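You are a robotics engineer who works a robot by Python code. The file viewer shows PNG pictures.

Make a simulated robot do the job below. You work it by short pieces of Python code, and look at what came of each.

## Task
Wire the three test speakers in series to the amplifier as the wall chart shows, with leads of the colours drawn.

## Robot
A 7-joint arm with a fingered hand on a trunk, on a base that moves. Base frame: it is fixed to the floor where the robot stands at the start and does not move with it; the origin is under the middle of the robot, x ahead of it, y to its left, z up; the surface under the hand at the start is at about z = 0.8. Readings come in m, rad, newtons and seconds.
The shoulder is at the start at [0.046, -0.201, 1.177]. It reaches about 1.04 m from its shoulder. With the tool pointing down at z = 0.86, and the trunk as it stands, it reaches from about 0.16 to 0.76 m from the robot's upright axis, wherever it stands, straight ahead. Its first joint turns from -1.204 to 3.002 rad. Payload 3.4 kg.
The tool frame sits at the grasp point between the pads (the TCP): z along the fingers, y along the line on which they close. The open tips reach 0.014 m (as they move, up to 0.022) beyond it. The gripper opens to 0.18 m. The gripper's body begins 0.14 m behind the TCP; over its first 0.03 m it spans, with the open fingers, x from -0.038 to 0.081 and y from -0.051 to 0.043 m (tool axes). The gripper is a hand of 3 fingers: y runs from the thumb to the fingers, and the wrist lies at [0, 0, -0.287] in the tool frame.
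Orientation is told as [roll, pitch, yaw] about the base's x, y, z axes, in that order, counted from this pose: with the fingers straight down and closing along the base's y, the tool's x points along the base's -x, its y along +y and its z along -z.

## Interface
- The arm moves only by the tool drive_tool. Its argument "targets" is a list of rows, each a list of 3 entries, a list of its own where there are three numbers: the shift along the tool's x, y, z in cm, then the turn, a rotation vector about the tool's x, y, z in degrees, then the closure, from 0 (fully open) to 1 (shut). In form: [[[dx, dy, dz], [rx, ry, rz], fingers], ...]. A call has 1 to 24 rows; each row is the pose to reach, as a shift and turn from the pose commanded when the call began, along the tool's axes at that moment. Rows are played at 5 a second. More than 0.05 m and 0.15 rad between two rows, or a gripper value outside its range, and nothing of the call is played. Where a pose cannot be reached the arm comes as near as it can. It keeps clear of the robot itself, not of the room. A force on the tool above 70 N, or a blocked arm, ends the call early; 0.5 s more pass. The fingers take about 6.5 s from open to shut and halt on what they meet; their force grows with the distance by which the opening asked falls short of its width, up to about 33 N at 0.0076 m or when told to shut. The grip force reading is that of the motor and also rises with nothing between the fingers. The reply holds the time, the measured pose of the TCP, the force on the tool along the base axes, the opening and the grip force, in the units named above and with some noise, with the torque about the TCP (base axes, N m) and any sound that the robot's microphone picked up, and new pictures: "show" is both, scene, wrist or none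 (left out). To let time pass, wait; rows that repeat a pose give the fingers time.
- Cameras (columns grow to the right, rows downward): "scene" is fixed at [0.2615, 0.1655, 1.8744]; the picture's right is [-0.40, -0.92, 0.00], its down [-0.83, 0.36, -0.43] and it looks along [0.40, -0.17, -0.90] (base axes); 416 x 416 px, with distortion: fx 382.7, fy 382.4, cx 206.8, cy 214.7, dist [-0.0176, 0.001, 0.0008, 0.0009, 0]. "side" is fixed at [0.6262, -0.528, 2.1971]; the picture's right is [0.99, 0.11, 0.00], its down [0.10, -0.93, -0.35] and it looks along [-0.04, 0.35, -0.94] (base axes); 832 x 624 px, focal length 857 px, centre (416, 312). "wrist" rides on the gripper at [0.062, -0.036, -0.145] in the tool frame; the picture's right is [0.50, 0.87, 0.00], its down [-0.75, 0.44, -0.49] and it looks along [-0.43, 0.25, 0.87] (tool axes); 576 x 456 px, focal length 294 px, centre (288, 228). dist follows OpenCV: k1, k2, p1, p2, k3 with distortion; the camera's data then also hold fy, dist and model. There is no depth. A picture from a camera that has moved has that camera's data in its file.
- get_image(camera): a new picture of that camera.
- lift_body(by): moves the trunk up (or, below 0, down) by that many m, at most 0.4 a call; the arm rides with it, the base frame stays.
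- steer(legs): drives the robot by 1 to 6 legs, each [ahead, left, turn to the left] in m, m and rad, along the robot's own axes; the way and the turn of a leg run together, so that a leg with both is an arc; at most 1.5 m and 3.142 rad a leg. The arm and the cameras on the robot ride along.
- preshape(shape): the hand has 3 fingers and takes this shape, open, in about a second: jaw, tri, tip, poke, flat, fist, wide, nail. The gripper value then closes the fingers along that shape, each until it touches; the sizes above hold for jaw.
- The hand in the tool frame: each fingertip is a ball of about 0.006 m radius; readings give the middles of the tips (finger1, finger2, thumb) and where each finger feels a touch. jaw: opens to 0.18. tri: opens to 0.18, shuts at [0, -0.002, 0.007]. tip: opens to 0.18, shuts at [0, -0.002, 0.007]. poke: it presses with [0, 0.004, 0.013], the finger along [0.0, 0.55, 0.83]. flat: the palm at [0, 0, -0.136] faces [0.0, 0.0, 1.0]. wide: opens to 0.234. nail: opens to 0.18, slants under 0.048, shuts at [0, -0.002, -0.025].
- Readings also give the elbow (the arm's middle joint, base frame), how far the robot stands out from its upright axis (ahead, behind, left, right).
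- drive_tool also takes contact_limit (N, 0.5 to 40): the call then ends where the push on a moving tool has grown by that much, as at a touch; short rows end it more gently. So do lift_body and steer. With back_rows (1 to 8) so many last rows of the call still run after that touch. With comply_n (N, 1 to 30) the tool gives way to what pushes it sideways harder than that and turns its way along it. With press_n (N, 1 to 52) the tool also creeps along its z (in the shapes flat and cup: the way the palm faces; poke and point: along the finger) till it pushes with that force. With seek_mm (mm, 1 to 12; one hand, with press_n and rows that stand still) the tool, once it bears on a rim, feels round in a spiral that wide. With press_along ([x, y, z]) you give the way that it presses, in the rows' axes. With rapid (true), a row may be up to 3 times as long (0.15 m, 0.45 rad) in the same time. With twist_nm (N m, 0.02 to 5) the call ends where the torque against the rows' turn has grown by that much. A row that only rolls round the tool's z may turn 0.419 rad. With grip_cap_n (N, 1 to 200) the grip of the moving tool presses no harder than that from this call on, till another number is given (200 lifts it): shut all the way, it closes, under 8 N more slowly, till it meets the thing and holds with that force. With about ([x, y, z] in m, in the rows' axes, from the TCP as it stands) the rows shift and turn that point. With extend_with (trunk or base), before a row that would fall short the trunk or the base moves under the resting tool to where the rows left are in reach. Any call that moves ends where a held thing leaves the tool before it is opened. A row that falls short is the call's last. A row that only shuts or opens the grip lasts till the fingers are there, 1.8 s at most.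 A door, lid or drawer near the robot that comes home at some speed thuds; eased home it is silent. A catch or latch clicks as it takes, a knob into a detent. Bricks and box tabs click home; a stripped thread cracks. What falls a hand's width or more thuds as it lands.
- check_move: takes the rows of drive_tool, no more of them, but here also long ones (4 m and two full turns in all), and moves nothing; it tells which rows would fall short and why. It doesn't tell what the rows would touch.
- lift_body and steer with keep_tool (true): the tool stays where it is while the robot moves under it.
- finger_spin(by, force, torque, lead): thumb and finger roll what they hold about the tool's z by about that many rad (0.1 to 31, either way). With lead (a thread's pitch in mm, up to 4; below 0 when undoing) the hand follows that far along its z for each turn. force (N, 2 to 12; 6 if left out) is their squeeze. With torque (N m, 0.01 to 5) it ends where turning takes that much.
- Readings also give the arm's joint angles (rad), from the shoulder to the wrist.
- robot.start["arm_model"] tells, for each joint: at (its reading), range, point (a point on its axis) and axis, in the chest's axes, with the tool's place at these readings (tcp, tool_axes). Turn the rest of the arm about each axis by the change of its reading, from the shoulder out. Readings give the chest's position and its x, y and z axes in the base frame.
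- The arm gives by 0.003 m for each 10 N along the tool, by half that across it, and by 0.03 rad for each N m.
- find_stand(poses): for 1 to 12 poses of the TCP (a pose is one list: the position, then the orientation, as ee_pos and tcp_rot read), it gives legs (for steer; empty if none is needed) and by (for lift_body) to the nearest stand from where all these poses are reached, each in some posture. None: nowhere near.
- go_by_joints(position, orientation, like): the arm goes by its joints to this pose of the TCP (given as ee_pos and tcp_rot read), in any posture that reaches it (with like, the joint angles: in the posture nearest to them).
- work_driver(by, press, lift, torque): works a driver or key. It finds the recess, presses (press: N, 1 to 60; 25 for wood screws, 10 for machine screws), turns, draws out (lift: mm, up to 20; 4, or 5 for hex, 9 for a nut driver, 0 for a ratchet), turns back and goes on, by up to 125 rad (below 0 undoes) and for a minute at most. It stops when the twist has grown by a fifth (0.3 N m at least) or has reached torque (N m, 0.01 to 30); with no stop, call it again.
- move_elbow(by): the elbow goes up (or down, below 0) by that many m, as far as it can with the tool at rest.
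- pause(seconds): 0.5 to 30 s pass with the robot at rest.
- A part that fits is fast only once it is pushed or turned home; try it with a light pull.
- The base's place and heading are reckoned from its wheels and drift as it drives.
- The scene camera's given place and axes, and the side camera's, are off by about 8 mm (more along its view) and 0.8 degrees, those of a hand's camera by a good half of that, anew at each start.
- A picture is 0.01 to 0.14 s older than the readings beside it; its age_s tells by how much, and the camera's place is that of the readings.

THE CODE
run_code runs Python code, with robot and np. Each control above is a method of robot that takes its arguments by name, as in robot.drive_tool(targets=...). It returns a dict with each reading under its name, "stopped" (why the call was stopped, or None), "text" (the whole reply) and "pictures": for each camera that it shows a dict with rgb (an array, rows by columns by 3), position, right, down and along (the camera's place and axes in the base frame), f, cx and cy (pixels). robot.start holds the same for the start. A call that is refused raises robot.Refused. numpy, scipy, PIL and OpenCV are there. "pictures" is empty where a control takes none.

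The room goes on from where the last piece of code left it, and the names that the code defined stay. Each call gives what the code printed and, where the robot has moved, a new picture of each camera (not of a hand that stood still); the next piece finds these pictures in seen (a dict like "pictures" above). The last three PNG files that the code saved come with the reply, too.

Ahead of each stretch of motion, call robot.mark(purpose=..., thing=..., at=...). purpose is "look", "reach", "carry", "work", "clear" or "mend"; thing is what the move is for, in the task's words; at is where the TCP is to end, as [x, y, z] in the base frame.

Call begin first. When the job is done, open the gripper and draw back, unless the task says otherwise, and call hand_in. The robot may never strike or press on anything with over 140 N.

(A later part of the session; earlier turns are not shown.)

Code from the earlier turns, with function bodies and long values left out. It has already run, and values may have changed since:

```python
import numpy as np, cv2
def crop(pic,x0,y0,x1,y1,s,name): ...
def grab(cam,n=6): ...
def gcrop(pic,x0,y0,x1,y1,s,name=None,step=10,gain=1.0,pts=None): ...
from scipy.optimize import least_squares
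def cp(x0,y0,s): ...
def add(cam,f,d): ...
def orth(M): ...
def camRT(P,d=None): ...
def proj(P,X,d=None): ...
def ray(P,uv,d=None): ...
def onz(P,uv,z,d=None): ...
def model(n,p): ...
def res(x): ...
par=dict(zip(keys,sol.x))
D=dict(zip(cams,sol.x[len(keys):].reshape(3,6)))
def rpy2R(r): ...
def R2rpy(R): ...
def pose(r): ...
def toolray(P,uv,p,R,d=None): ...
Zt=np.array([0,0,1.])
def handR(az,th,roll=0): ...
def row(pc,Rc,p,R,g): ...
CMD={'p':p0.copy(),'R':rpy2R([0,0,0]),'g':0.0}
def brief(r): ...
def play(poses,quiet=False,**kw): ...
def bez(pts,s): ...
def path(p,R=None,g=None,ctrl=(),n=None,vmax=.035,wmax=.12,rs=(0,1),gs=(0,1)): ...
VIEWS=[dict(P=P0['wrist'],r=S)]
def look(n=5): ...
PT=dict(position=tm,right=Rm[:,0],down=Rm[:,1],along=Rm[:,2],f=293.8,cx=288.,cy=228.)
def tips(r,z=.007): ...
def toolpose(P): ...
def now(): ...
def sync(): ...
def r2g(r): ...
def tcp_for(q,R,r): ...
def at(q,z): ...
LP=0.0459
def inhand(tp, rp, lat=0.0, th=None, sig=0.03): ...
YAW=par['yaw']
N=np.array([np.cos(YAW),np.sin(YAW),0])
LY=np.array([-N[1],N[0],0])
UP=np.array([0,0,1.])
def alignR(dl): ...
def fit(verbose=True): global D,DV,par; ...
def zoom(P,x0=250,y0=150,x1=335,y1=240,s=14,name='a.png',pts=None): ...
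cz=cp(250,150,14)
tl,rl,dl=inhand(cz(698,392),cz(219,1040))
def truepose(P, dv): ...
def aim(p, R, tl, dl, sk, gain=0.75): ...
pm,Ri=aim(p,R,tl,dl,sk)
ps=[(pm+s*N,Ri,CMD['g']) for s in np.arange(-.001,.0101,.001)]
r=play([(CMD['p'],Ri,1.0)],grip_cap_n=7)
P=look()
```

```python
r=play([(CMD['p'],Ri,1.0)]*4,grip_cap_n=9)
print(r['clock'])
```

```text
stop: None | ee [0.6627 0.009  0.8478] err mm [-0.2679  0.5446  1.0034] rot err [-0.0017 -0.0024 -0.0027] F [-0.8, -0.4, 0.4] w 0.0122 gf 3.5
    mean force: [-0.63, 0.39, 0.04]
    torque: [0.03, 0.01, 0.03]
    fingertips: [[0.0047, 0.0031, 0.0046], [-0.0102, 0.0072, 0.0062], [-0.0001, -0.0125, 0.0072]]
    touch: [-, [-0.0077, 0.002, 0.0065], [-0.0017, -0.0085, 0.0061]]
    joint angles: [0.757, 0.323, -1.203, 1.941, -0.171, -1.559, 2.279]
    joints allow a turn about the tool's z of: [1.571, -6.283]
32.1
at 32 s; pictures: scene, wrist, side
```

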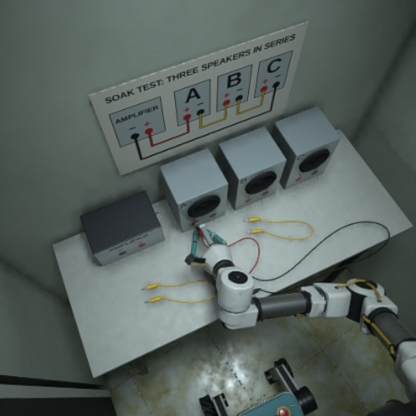

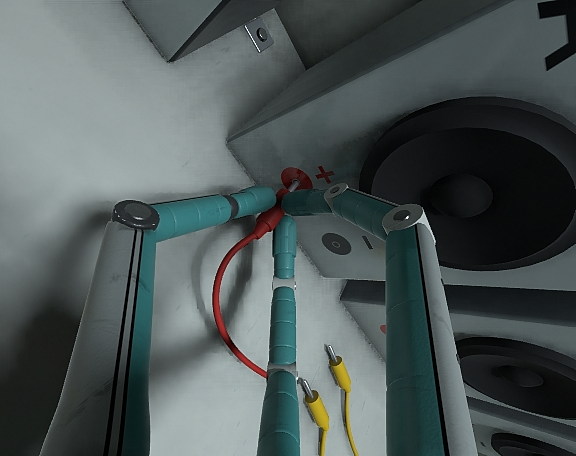

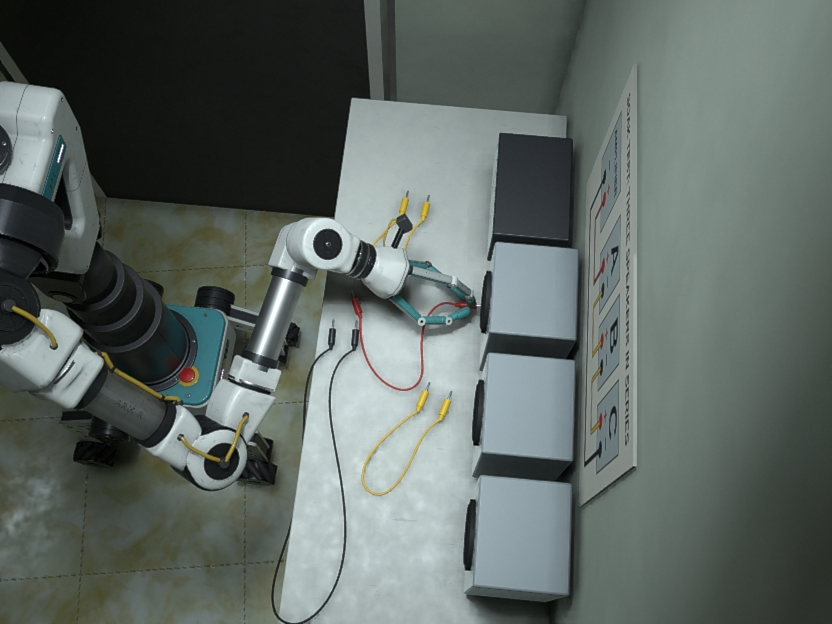

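```python
P=look(); zoom(P,pts=proj(PT,np.array([tl,rl]),D['wrist']))
print(robot.check_move(targets=[[[0,0,0],[0,0,0],1.0]])['text'])
Ps=grab('side'); gcrop(Ps,420,270,500,340,12,'b.png',step=5)
```

```text
every row is in reach
fingertips at the last pose, as now bent (base frame): [[0.671, 0.009, 0.849], [0.666, -0.002, 0.839], [0.666, 0.019, 0.838]]
at 32 s; pictures: scene, wrist, side, a.png, b.png
```

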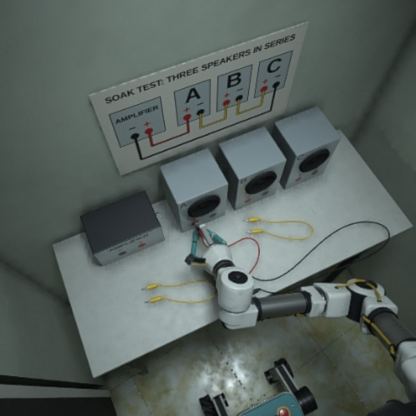

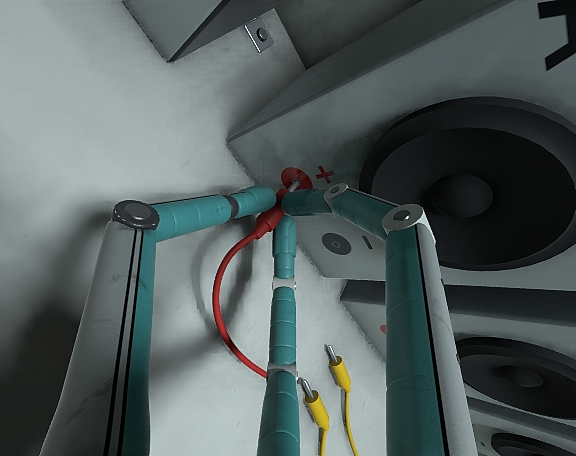

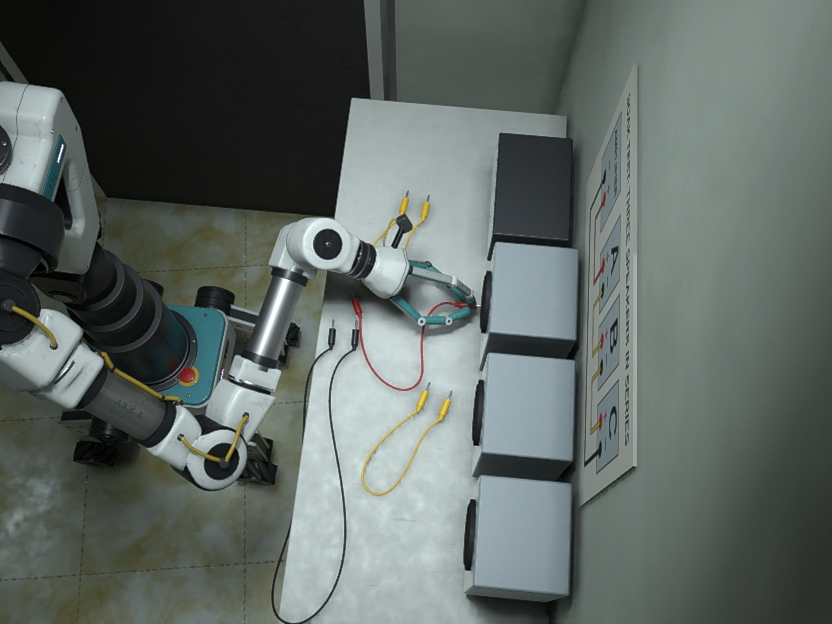

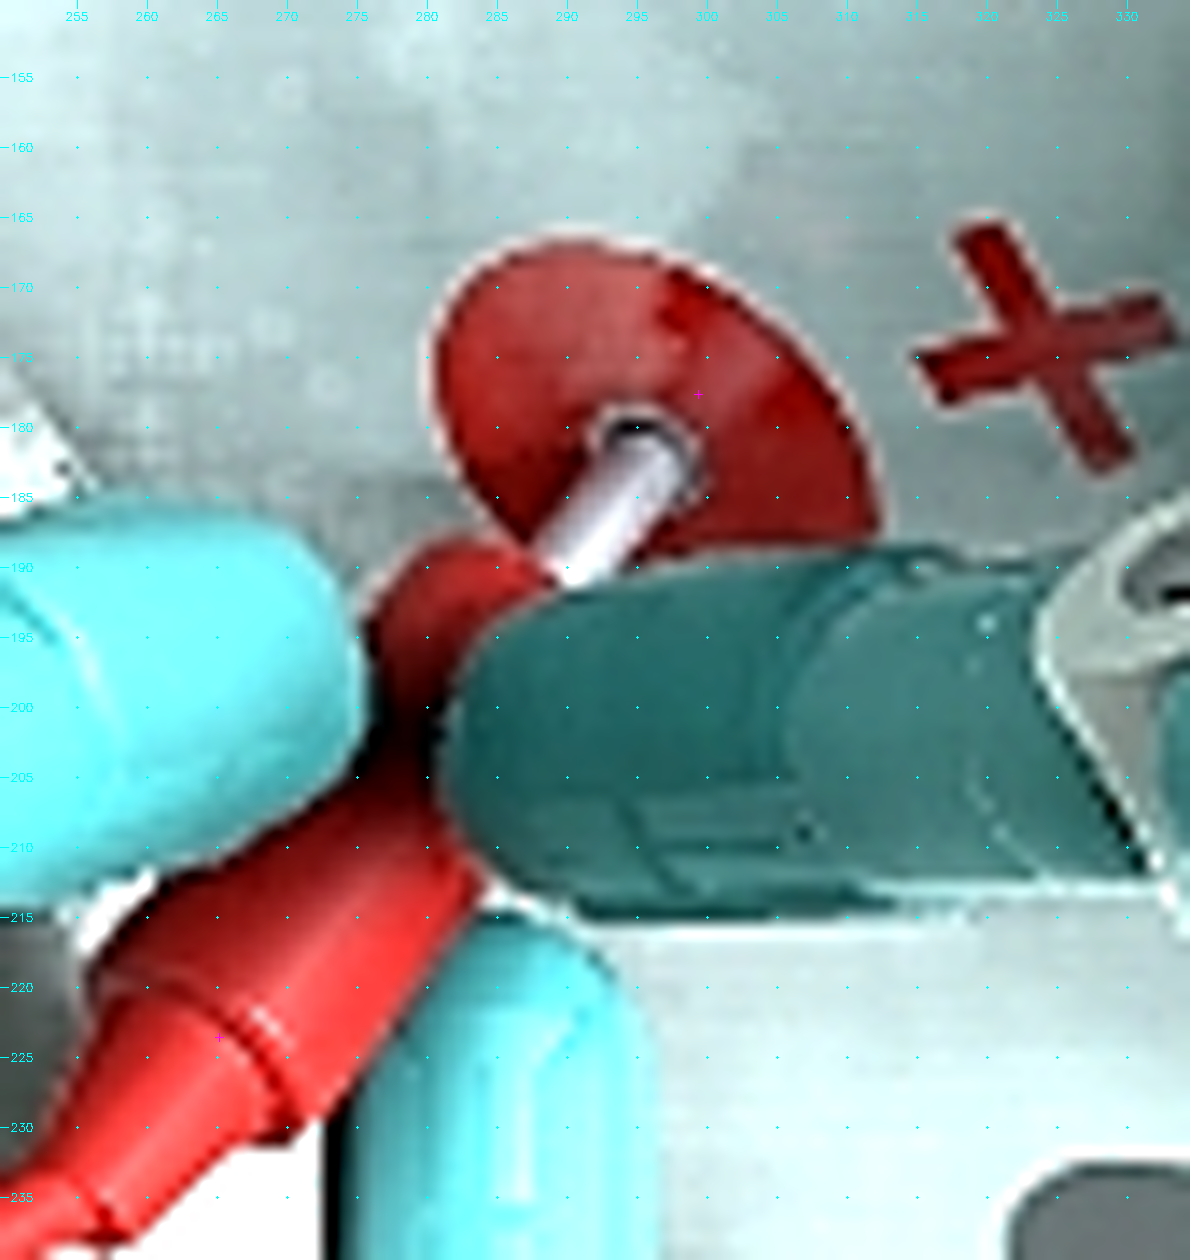

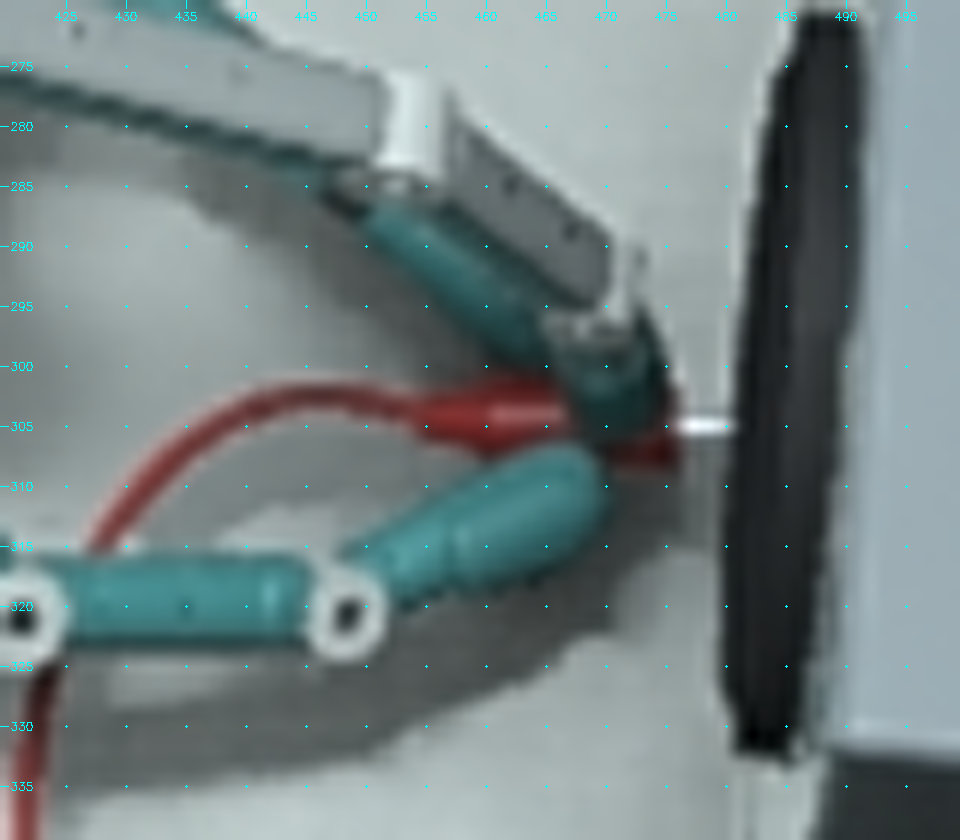

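```python
ps=[(pm+s*N,Ri,1.0) for s in np.arange(.0063,.0114,.001)]
r=play(ps,contact_limit=9)
print('depth',(pose(r)[0]-pm)@N)
P=look(); zoom(P,pts=proj(PT,np.array([tl,rl]),D['wrist']))
Ps=grab('side'); gcrop(Ps,420,270,500,340,12,'b.png',step=5)
```

```text
stop: None | ee [0.6683 0.0102 0.8494] err mm [-0.6669  1.6358  2.6034] rot err [-0.0004 -0.0039 -0.0027] F [-4.9, -0.8, 2.7] w 0.0121 gf 9.4
    torque: [-0.01, 0.0, -0.02]
    fingertips: [[0.0029, 0.0005, 0.0039], [-0.0072, 0.0063, 0.0056], [0.0003, -0.01, 0.0061]]
    touch: [-, [-0.0065, 0.0023, 0.0082], [-0.0033, -0.0075, 0.0073]]
    joint angles: [0.763, 0.318, -1.197, 1.929, -0.168, -1.55, 2.276]
    joints allow a turn about the tool's z of: [1.571, -6.283]
depth 0.01066284587189626
at 34 s; pictures: scene, wrist, side, a.png, b.png
```

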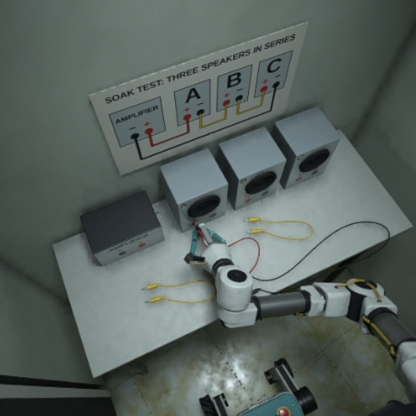

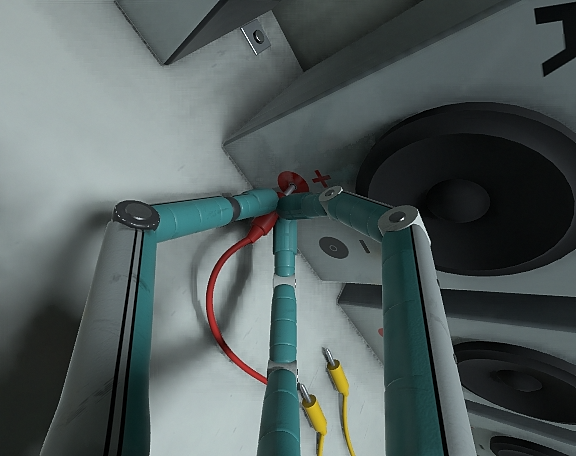

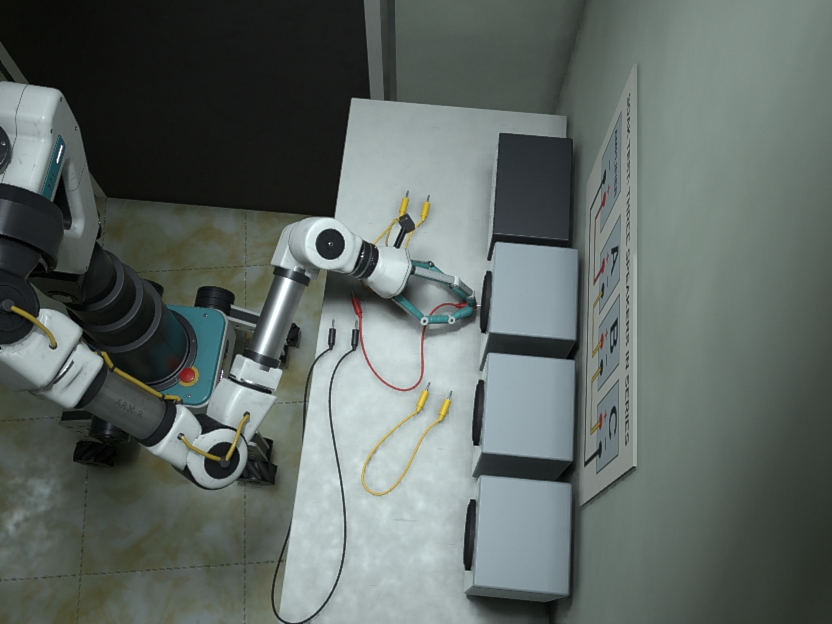

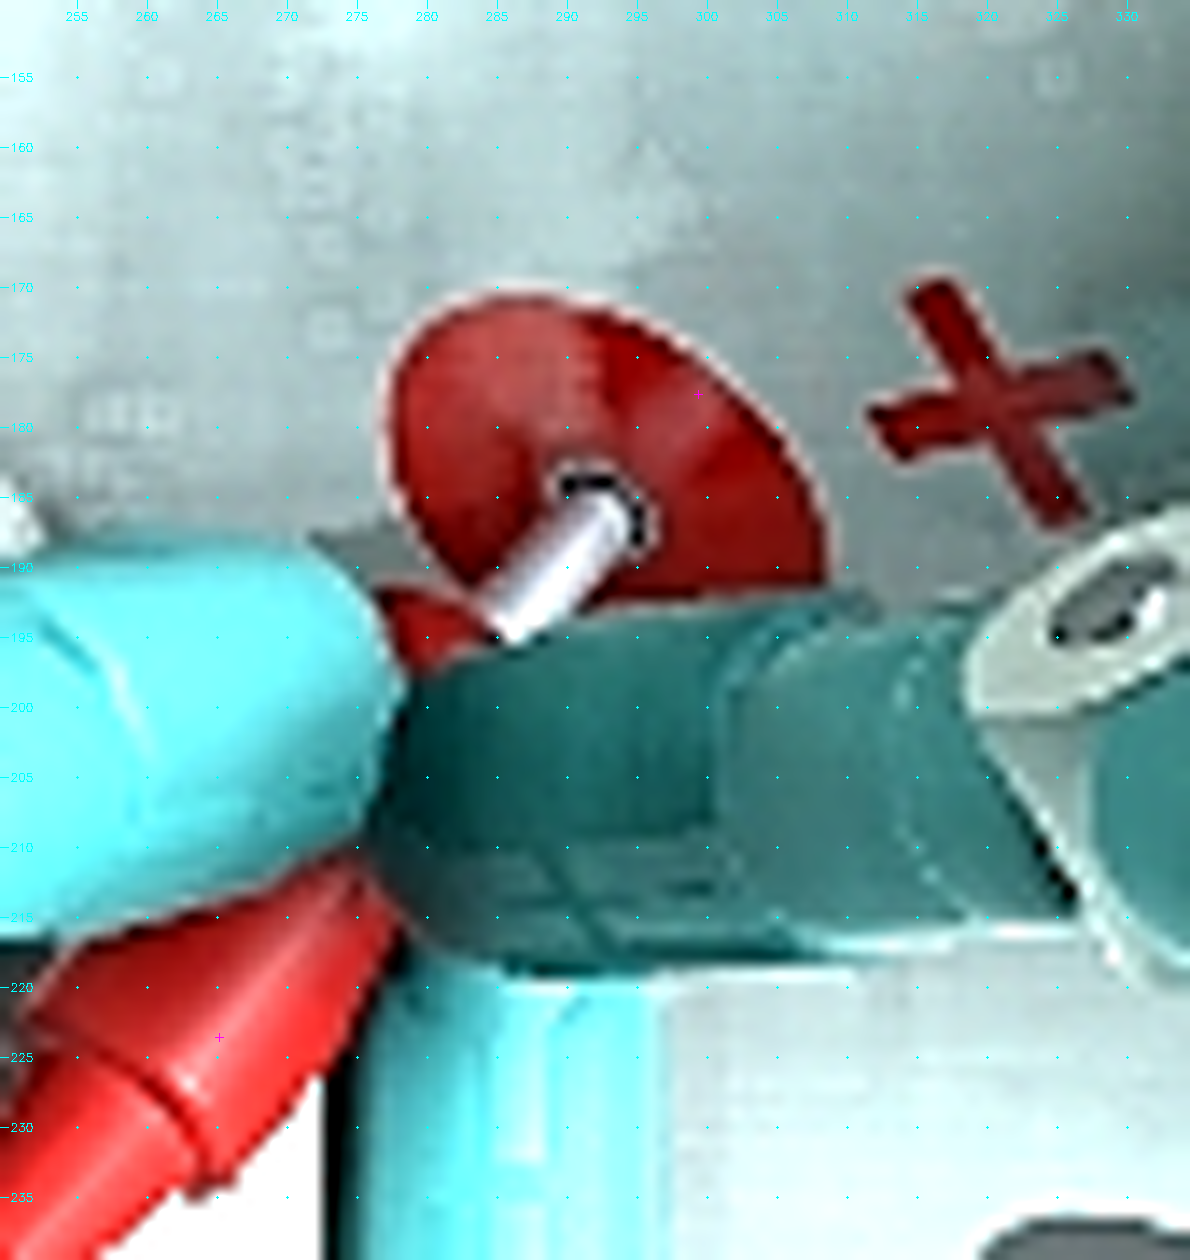

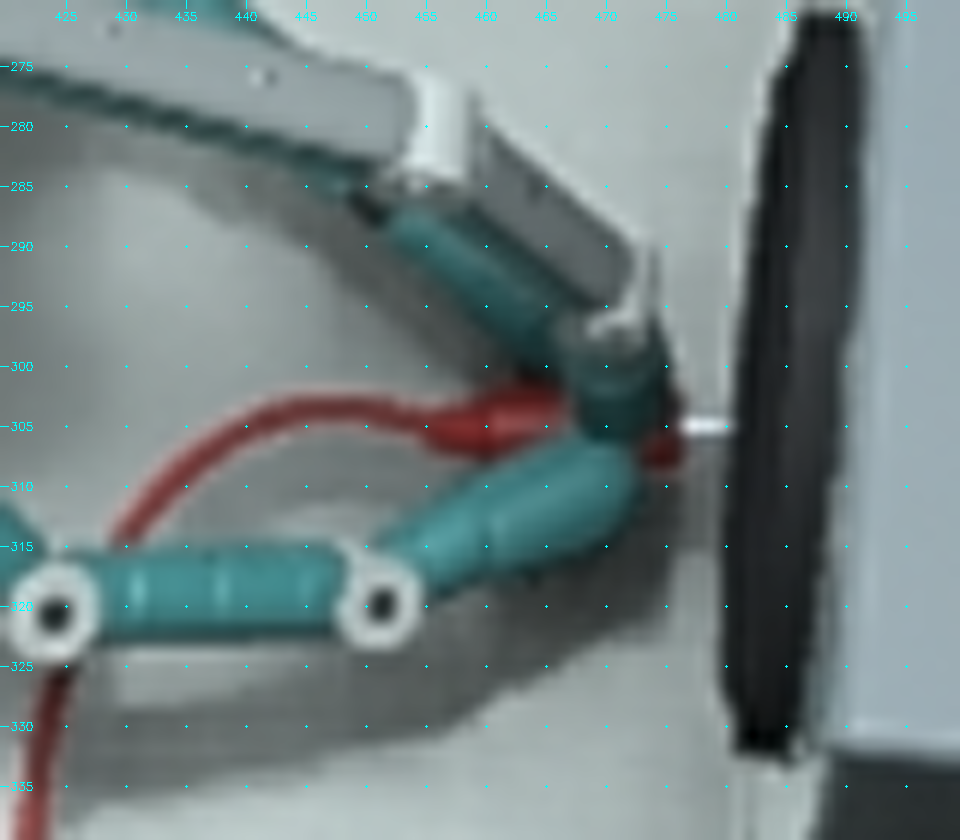

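```python
ps=[(pm+.0103*N,Ri,r2g(.0135)),(pm+.0093*N,Ri,r2g(.016)),(pm+.0083*N,Ri,r2g(.016))]
r=play(ps,grip_cap_n=3)
P=look(); zoom(P,240,150,335,250,12,pts=proj(PT,np.array([tl,rl]),D['wrist']))
Ps=grab('side'); gcrop(Ps,420,270,500,340,12,'b.png',step=5)
```

```text
stop: None | ee [0.6672 0.0105 0.8489] err mm [1.2326 1.9902 2.1034] rot err [-0.0005 -0.0027 -0.0019] F [0.1, 0.8, -0.5] w 0.0171 gf 0.0
    torque: [0.0, 0.01, -0.02]
    fingertips: [[0.0138, 0.0076, 0.008], [-0.0138, 0.0082, 0.0075], [0.0001, -0.016, 0.008]]
    joint angles: [0.759, 0.318, -1.197, 1.93, -0.171, -1.552, 2.276]
    joints allow a turn about the tool's z of: [1.571, -6.283]
at 36 s; pictures: scene, wrist, side, a.png, b.png
```

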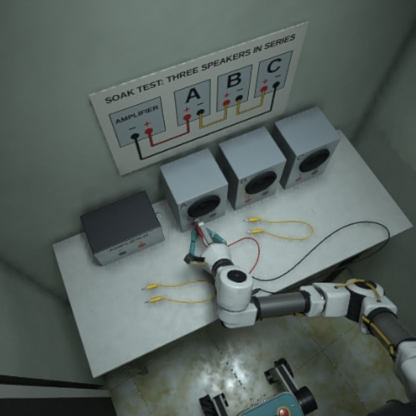

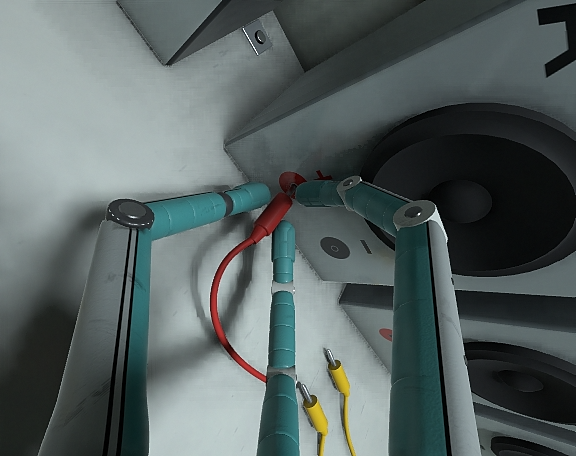

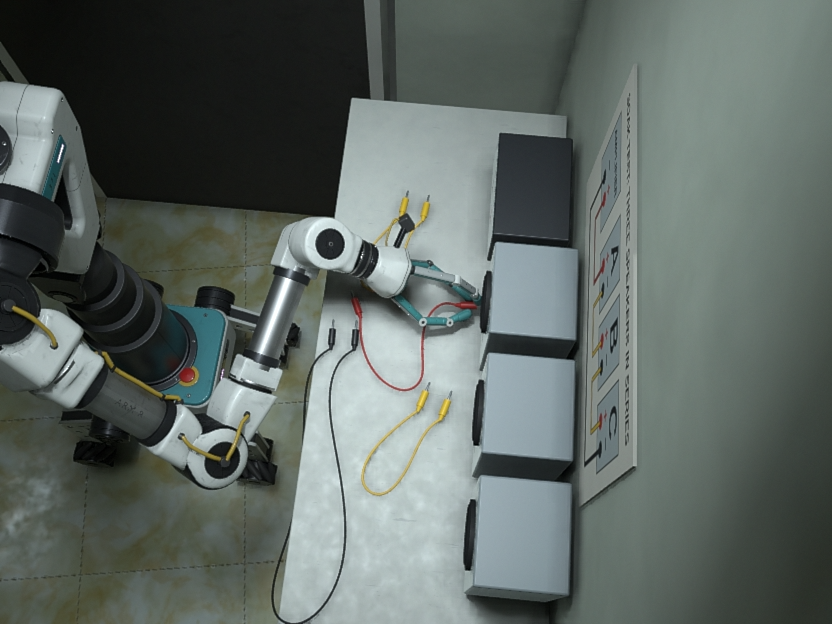

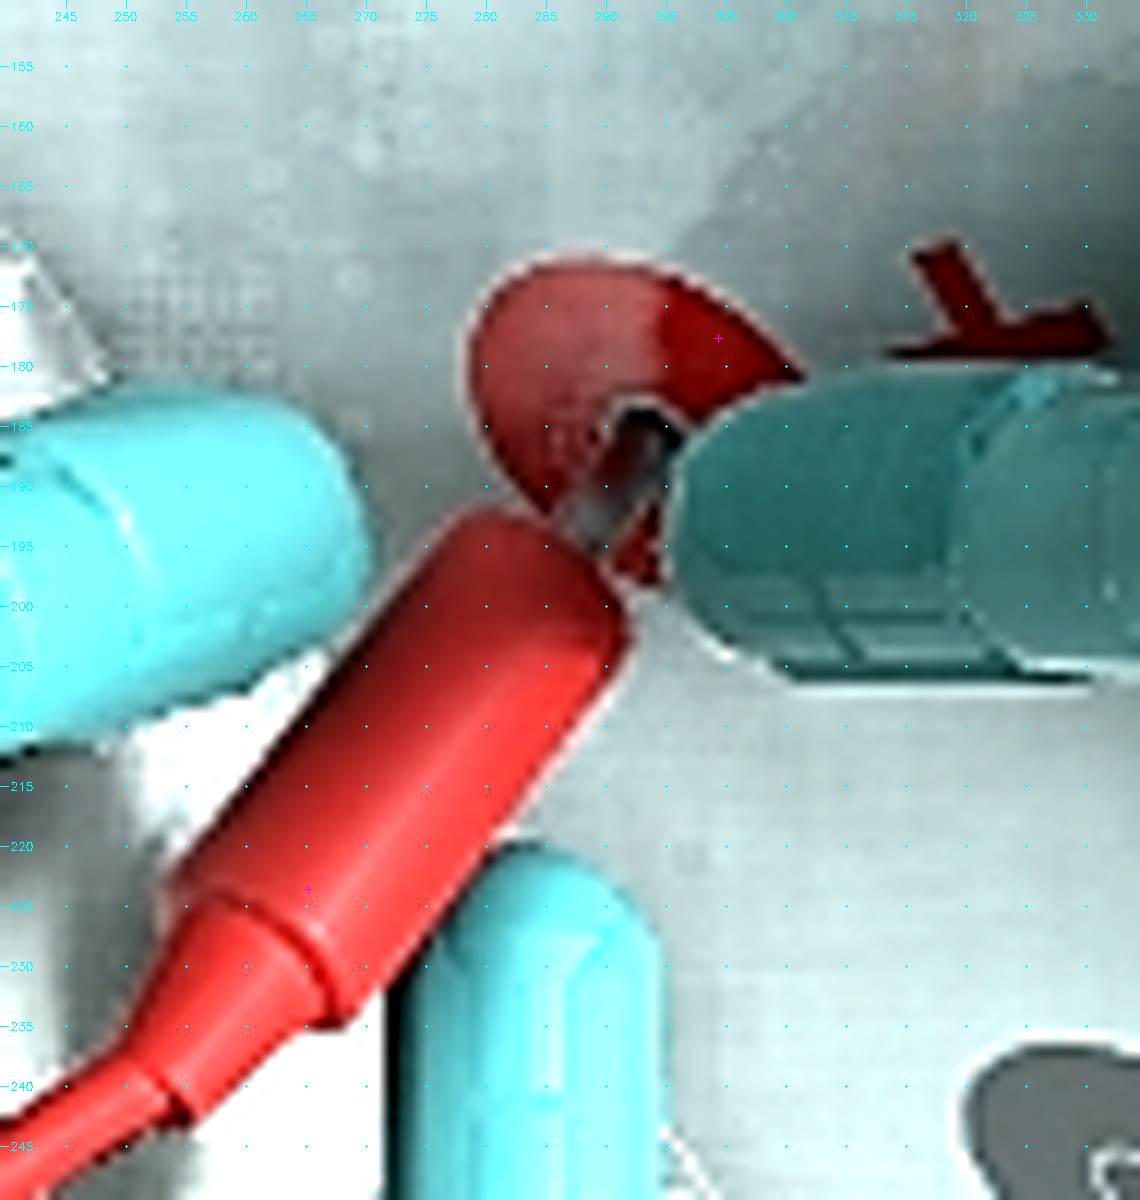

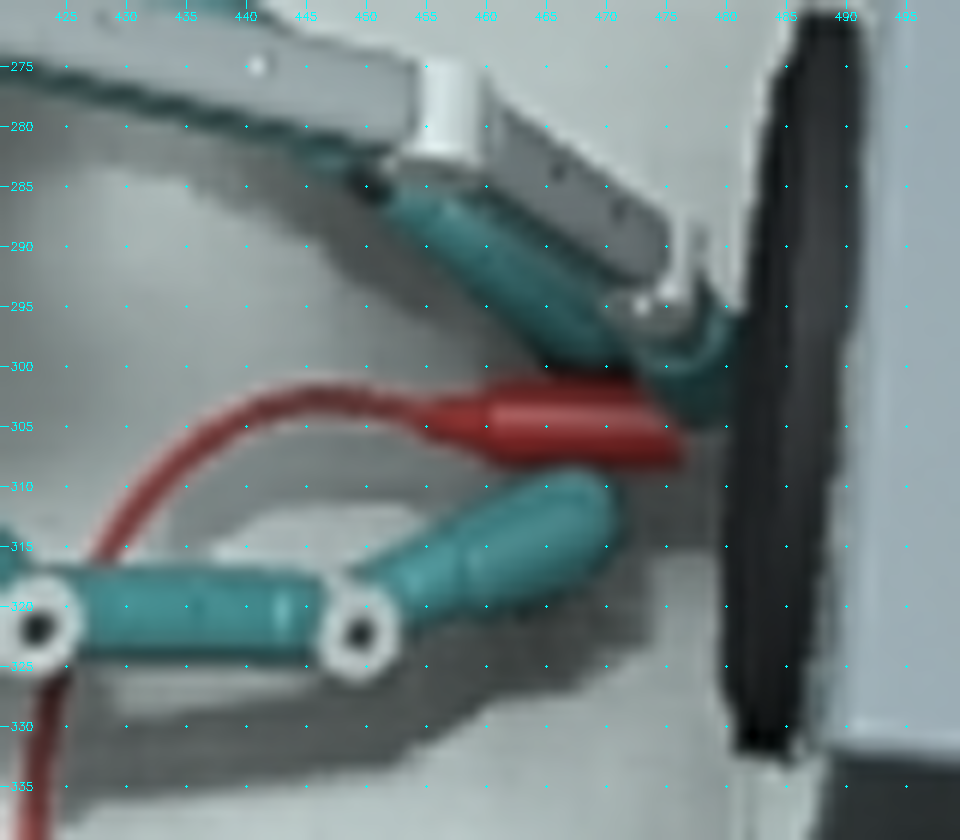

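```python
from scipy.ndimage import map_coordinates
RR=.012
def samp(img,uv): return np.stack([map_coordinates(img[...,k].astype(float),[uv[:,1],uv[:,0]],order=1,mode='nearest') for k in range(3)],1)
def ring_edges(P,n,d,span=.004):
    c=model(n,par); out=[]; rs=np.linspace(RR-span-.003,RR+span+.003,int((2*span+.006)/.0002)+1)
    for an in np.linspace(0,2*np.pi,72,endpoint=False):
        e=np.cos(an)*LY+np.sin(an)*UP; uv=proj(P,c+rs[:,None]*e,d)
        if uv.min()<2 or uv[:,0].max()>573 or uv[:,1].max()>453: continue
        v=samp(P['rgb'],uv); g=np.zeros(len(rs)); g[2:-2]=v[4:,1]-v[:-4,1]; g[:15]=0; g[-15:]=0; i=g.argmax()
        if i<15: continue
        a=v[i-12:i-6].mean(0); b=v[i+6:i+13].mean(0)
        if not(.8<b[0]/b[1]<1.08) or a[1]>.72*b[1]: continue
        if n[1]=='+' and a[0]/a[1]<1.3: continue
        if n[1]=='-' and not(.78<a[0]/a[1]<1.15): continue
        w=np.clip(g[i-4:i+5],0,None)**2; out.append((uv[i-4:i+5]*w[:,None]).sum(0)/w.sum())
    return np.array(out).reshape(-1,2)
def onface(P,uv,c,d):
    R,t=camRT(P,d); v=np.c_[(uv[:,0]+.5-P['cx'])/P['f'],(uv[:,1]+.5-P['cy'])/P['f'],np.ones(len(uv))]@R.T
    return t+v*(((c-t)@N)/(v@N))[:,None]
def locate(P,names,show=True):
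    dv=np.zeros(6)
    for span in (.005,.002):
        E={n:ring_edges(P,n,D['wrist']+dv,span) for n in names}; E={n:e for n,e in E.items() if len(e)>8}
        def rs(x):
            o=[(np.linalg.norm(onface(P,e,model(n,par),D['wrist']+x[:6])-model(n,par),axis=1)-RR-x[6])/(.0003 if n==names[0] else .0008) for n,e in E.items()]
            return np.concatenate(o+[x[:3]/.0012,x[3:6]/.002,[x[6]/.0003]])
        s=least_squares(rs,np.r_[dv,0],loss='soft_l1',x_scale=.001); dv=s.x[:6]
    p,R=truepose(P,dv)
    if show: print('rings',{n:len(e) for n,e in E.items()},'dv mm',dv[:3]*1e3,'dr',(s.x[6]*1e3).round(2),'res',np.median(abs(s.fun)).round(2),'tool-cmd mm',(p-CMD['p'])*1e3)
    return p,R,dv,E
p,R,dv,E=locate(P,['A+','A-'])
def depth_from_rim(P,dv,n,uv):
    sk=model(n,par); ds=np.linspace(-.005,.022,271); e=np.linalg.norm(proj(P,sk+(ds[:,None]-LP)*N,D['wrist']+dv)-uv,axis=1); return ds[e.argmin()],e.min()
print(depth_from_rim(P,dv,'A+',cp(240,150,12)(255,957)))
sk=model('A+',par)
gcrop(P,230,150,370,280,8,'a.png',pts=np.r_[E['A+'],E['A-'],proj(P,np.array([sk,sk+(.004-LP)*N]),D['wrist']+dv)])
for V in VIEWS[-6:-1]:
    q=locate(V['P'],['A+','A-'],False); print((q[0]-V['cmd']['p'])*1e3,(q[0]-pm)*1e3)
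```

```text
rings {'A+': 38, 'A-': 72} dv mm [-1.1365 -0.069  -0.6623] dr 0.1 res 0.16 tool-cmd mm [-0.4107  2.4485  0.5346]
(np.float64(0.0033), np.float64(0.4299394634945583))
[-0.7048  1.0787 -0.5218] [4.6264 1.7195 0.6816]
[-0.7374  1.5376  0.412 ] [4.5618 1.6338 0.412 ]
[-0.6865  1.462   0.2862] [4.6127 1.5582 0.2862]
[-0.8271  1.5248  0.3062] [4.472  1.6209 0.3062]
[-2.9714  1.6685  1.1311] [8.3268 1.8735 1.1311]
at 36 s; pictures: a.png
```

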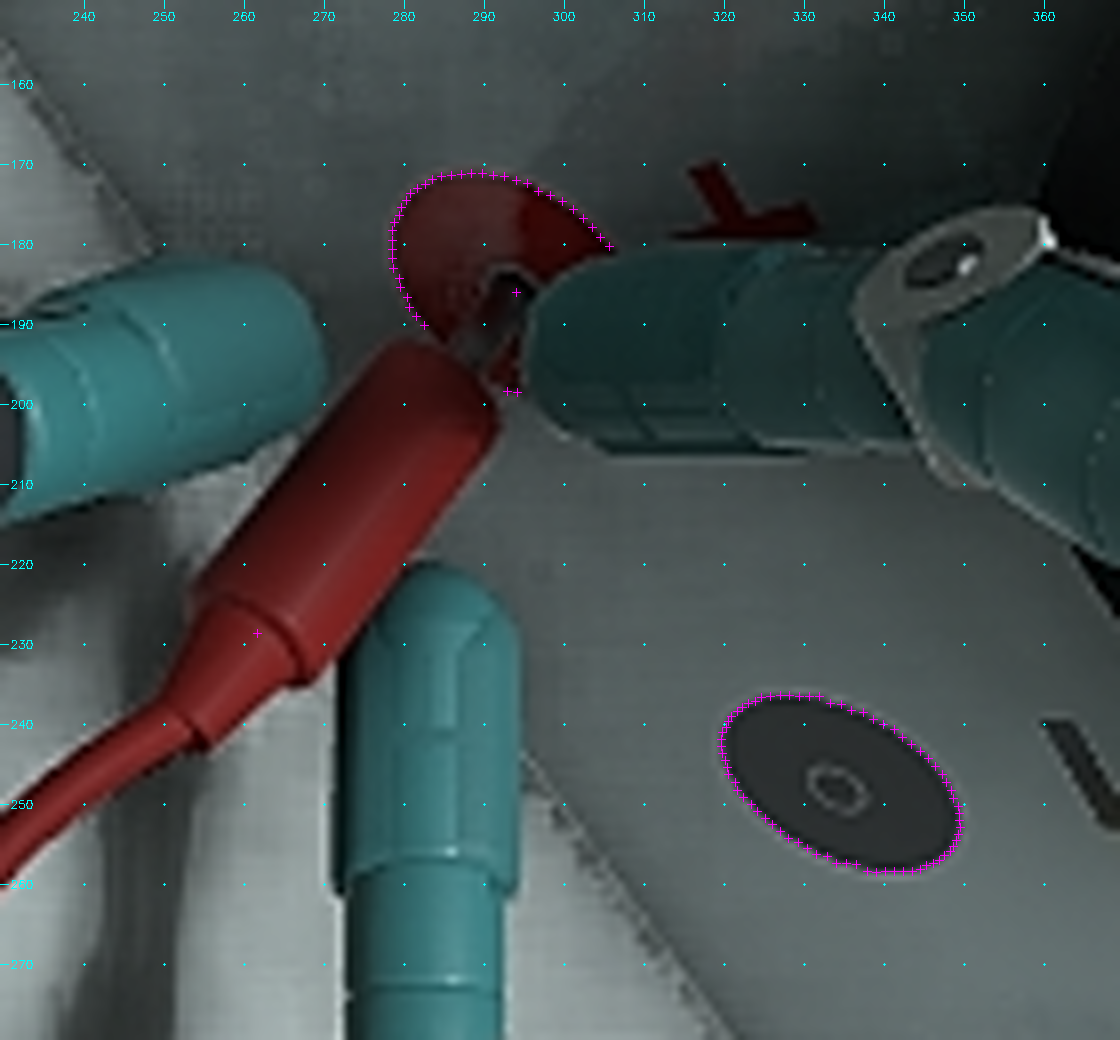

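```python
TH2=np.radians(66); Rc2=handR(YAW,TH2)
off=p-CMD['p']
def chuck_pose(sk,depth,ahead=.007): return sk+(depth-LP+ahead)*N+.0005*UP-Rc2@(.0065*Zt)
pk=chuck_pose(sk,.0033)-off; print((pk-CMD['p'])*1e3)
ps=path(pk,Rc2,r2g(.0165),vmax=.004,wmax=.05)
ps+=[(pk,Rc2,1.0)]*5
r=play(ps,grip_cap_n=15)
P=look(); zoom(P,240,150,335,250,12)
p,R,dv,E=locate(P,['A+','A-'])
Ps=grab('side'); gcrop(Ps,420,270,500,340,12,'b.png',step=5)
```

```text
[-12.1752  -0.8962  -6.5252]
stop: None | ee [0.6544 0.0094 0.8422] err mm [0.6078 1.7865 1.9286] rot err [-0.003   0.0022  0.0026] F [1.1, 0.0, 1.6] w 0.009 gf 10.5
    mean force: [0.76, 0.33, 1.14]
    torque: [-0.02, -0.07, -0.01]
    fingertips: [[0.0106, 0.007, 0.0068], [-0.0098, 0.0051, 0.0074], [-0.0004, -0.0099, 0.0064]]
    touch: [[0.0068, 0.0039, 0.0091], [-0.0061, 0.0026, 0.0061], [0.0006, -0.006, 0.0052]]
    joint angles: [0.675, 0.389, -1.272, 1.927, -0.433, -1.395, 2.375]
    joints allow a turn about the tool's z of: [1.396, -6.283]
rings {'A+': 46, 'A-': 72} dv mm [-1.3626  1.1192 -0.8099] dr 0.09 res 0.2 tool-cmd mm [-0.6469  1.3524 -0.0138]
at 39 s; pictures: scene, wrist, side, a.png, b.png
```

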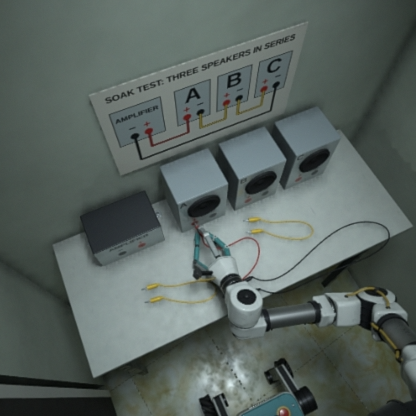

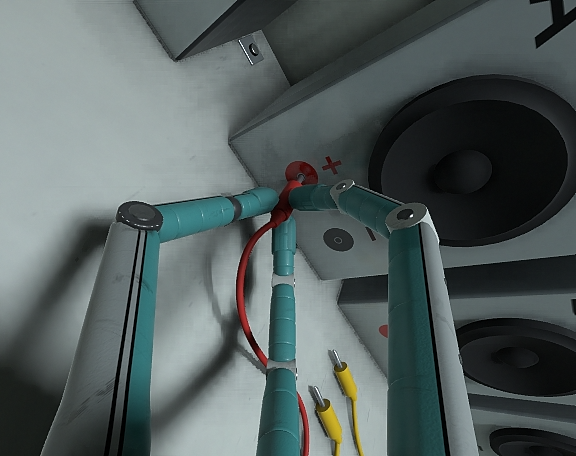

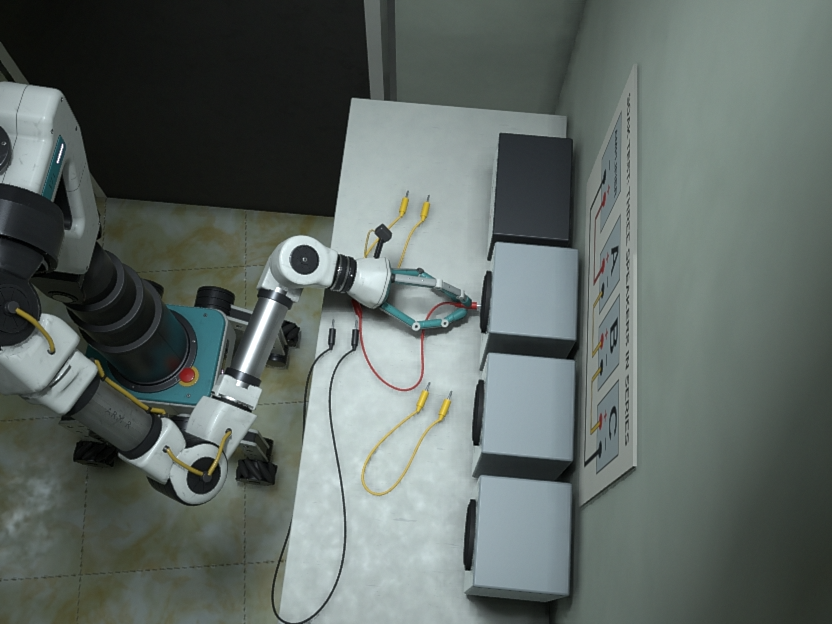

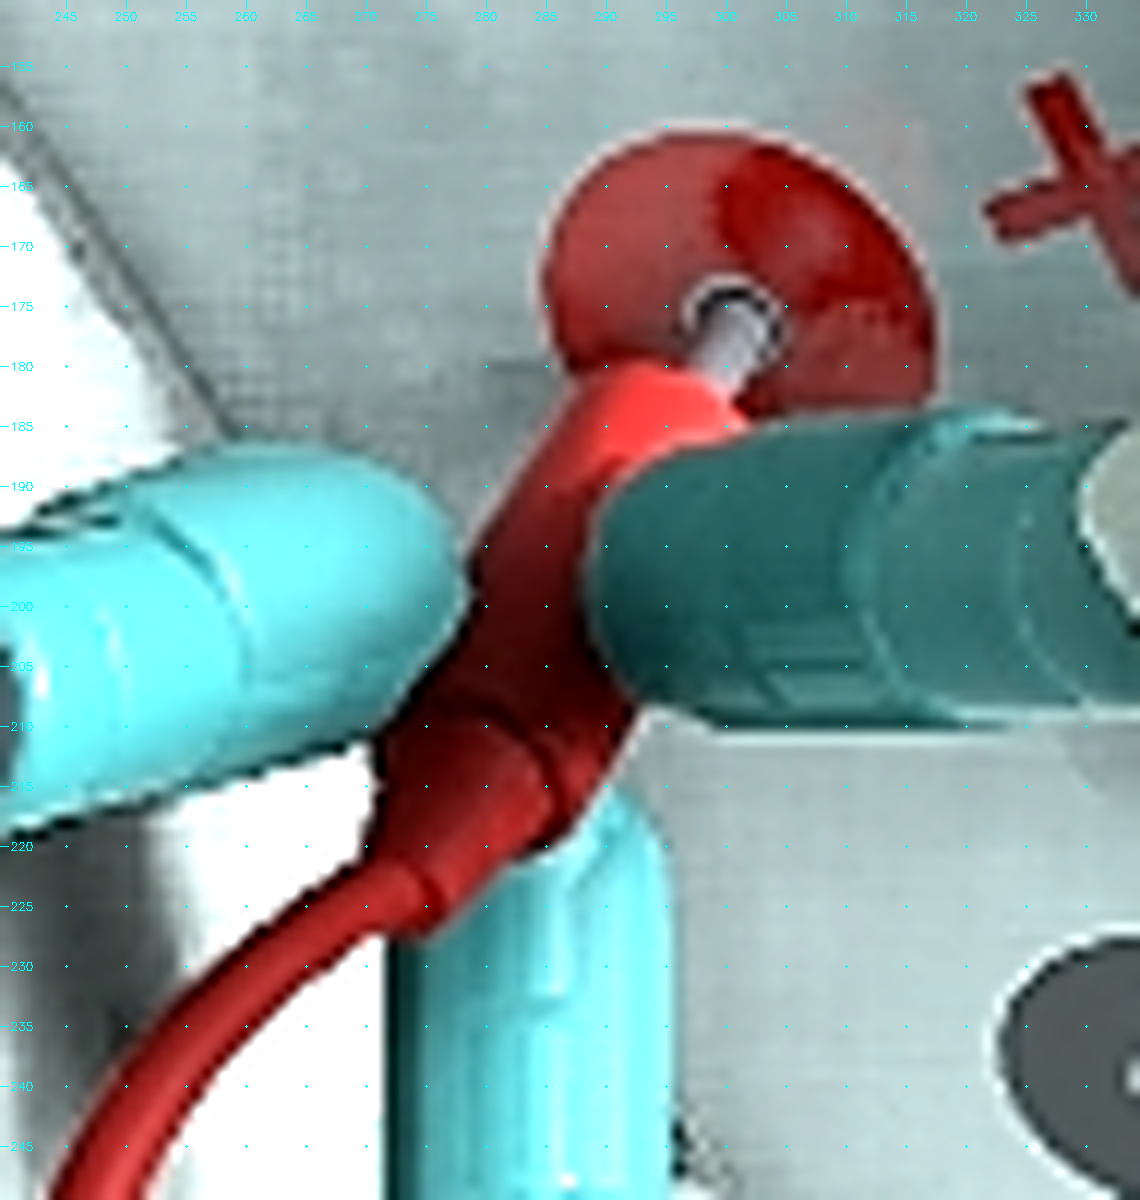

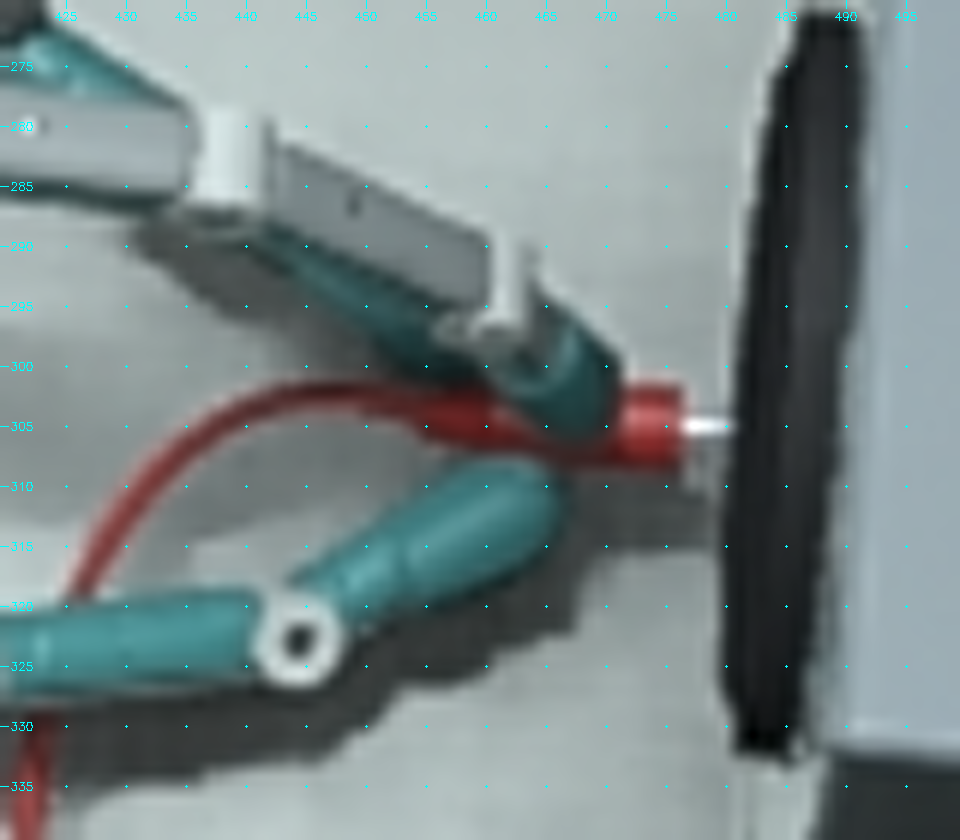

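```python
ps=[(pk+s*N,Rc2,1.0) for s in np.arange(.0015,.0121,.0015)]
r=play(ps,contact_limit=22)
P=look(); zoom(P,240,150,335,250,12)
p,R,dv,E=locate(P,['A+','A-'])
Ps=grab('side'); gcrop(Ps,420,270,500,340,12,'b.png',step=5)
```

```text
stop: None | ee [0.6625 0.0091 0.8437] err mm [-3.2902  1.2687  3.4286] rot err [-0.0008  0.      0.0038] F [-6.0, 0.1, 3.0] w 0.0107 gf 15.2
    torque: [-0.01, -0.07, 0.0]
    fingertips: [[0.0091, 0.0058, 0.0062], [-0.0098, 0.0051, 0.0074], [0.0004, -0.0099, 0.0061]]
    touch: [[0.0073, 0.0042, 0.0091], [-0.0062, 0.003, 0.0067], [0.0003, -0.0065, 0.0053]]
    joint angles: [0.696, 0.387, -1.274, 1.904, -0.415, -1.379, 2.382]
    joints allow a turn about the tool's z of: [1.396, -6.283]
rings {'A+': 39, 'A-': 72} dv mm [-1.3754 -0.7242 -0.2695] dr 0.07 res 0.16 tool-cmd mm [-3.9943  2.2074  1.0936]
at 41 s; pictures: scene, wrist, side, a.png, b.png
```

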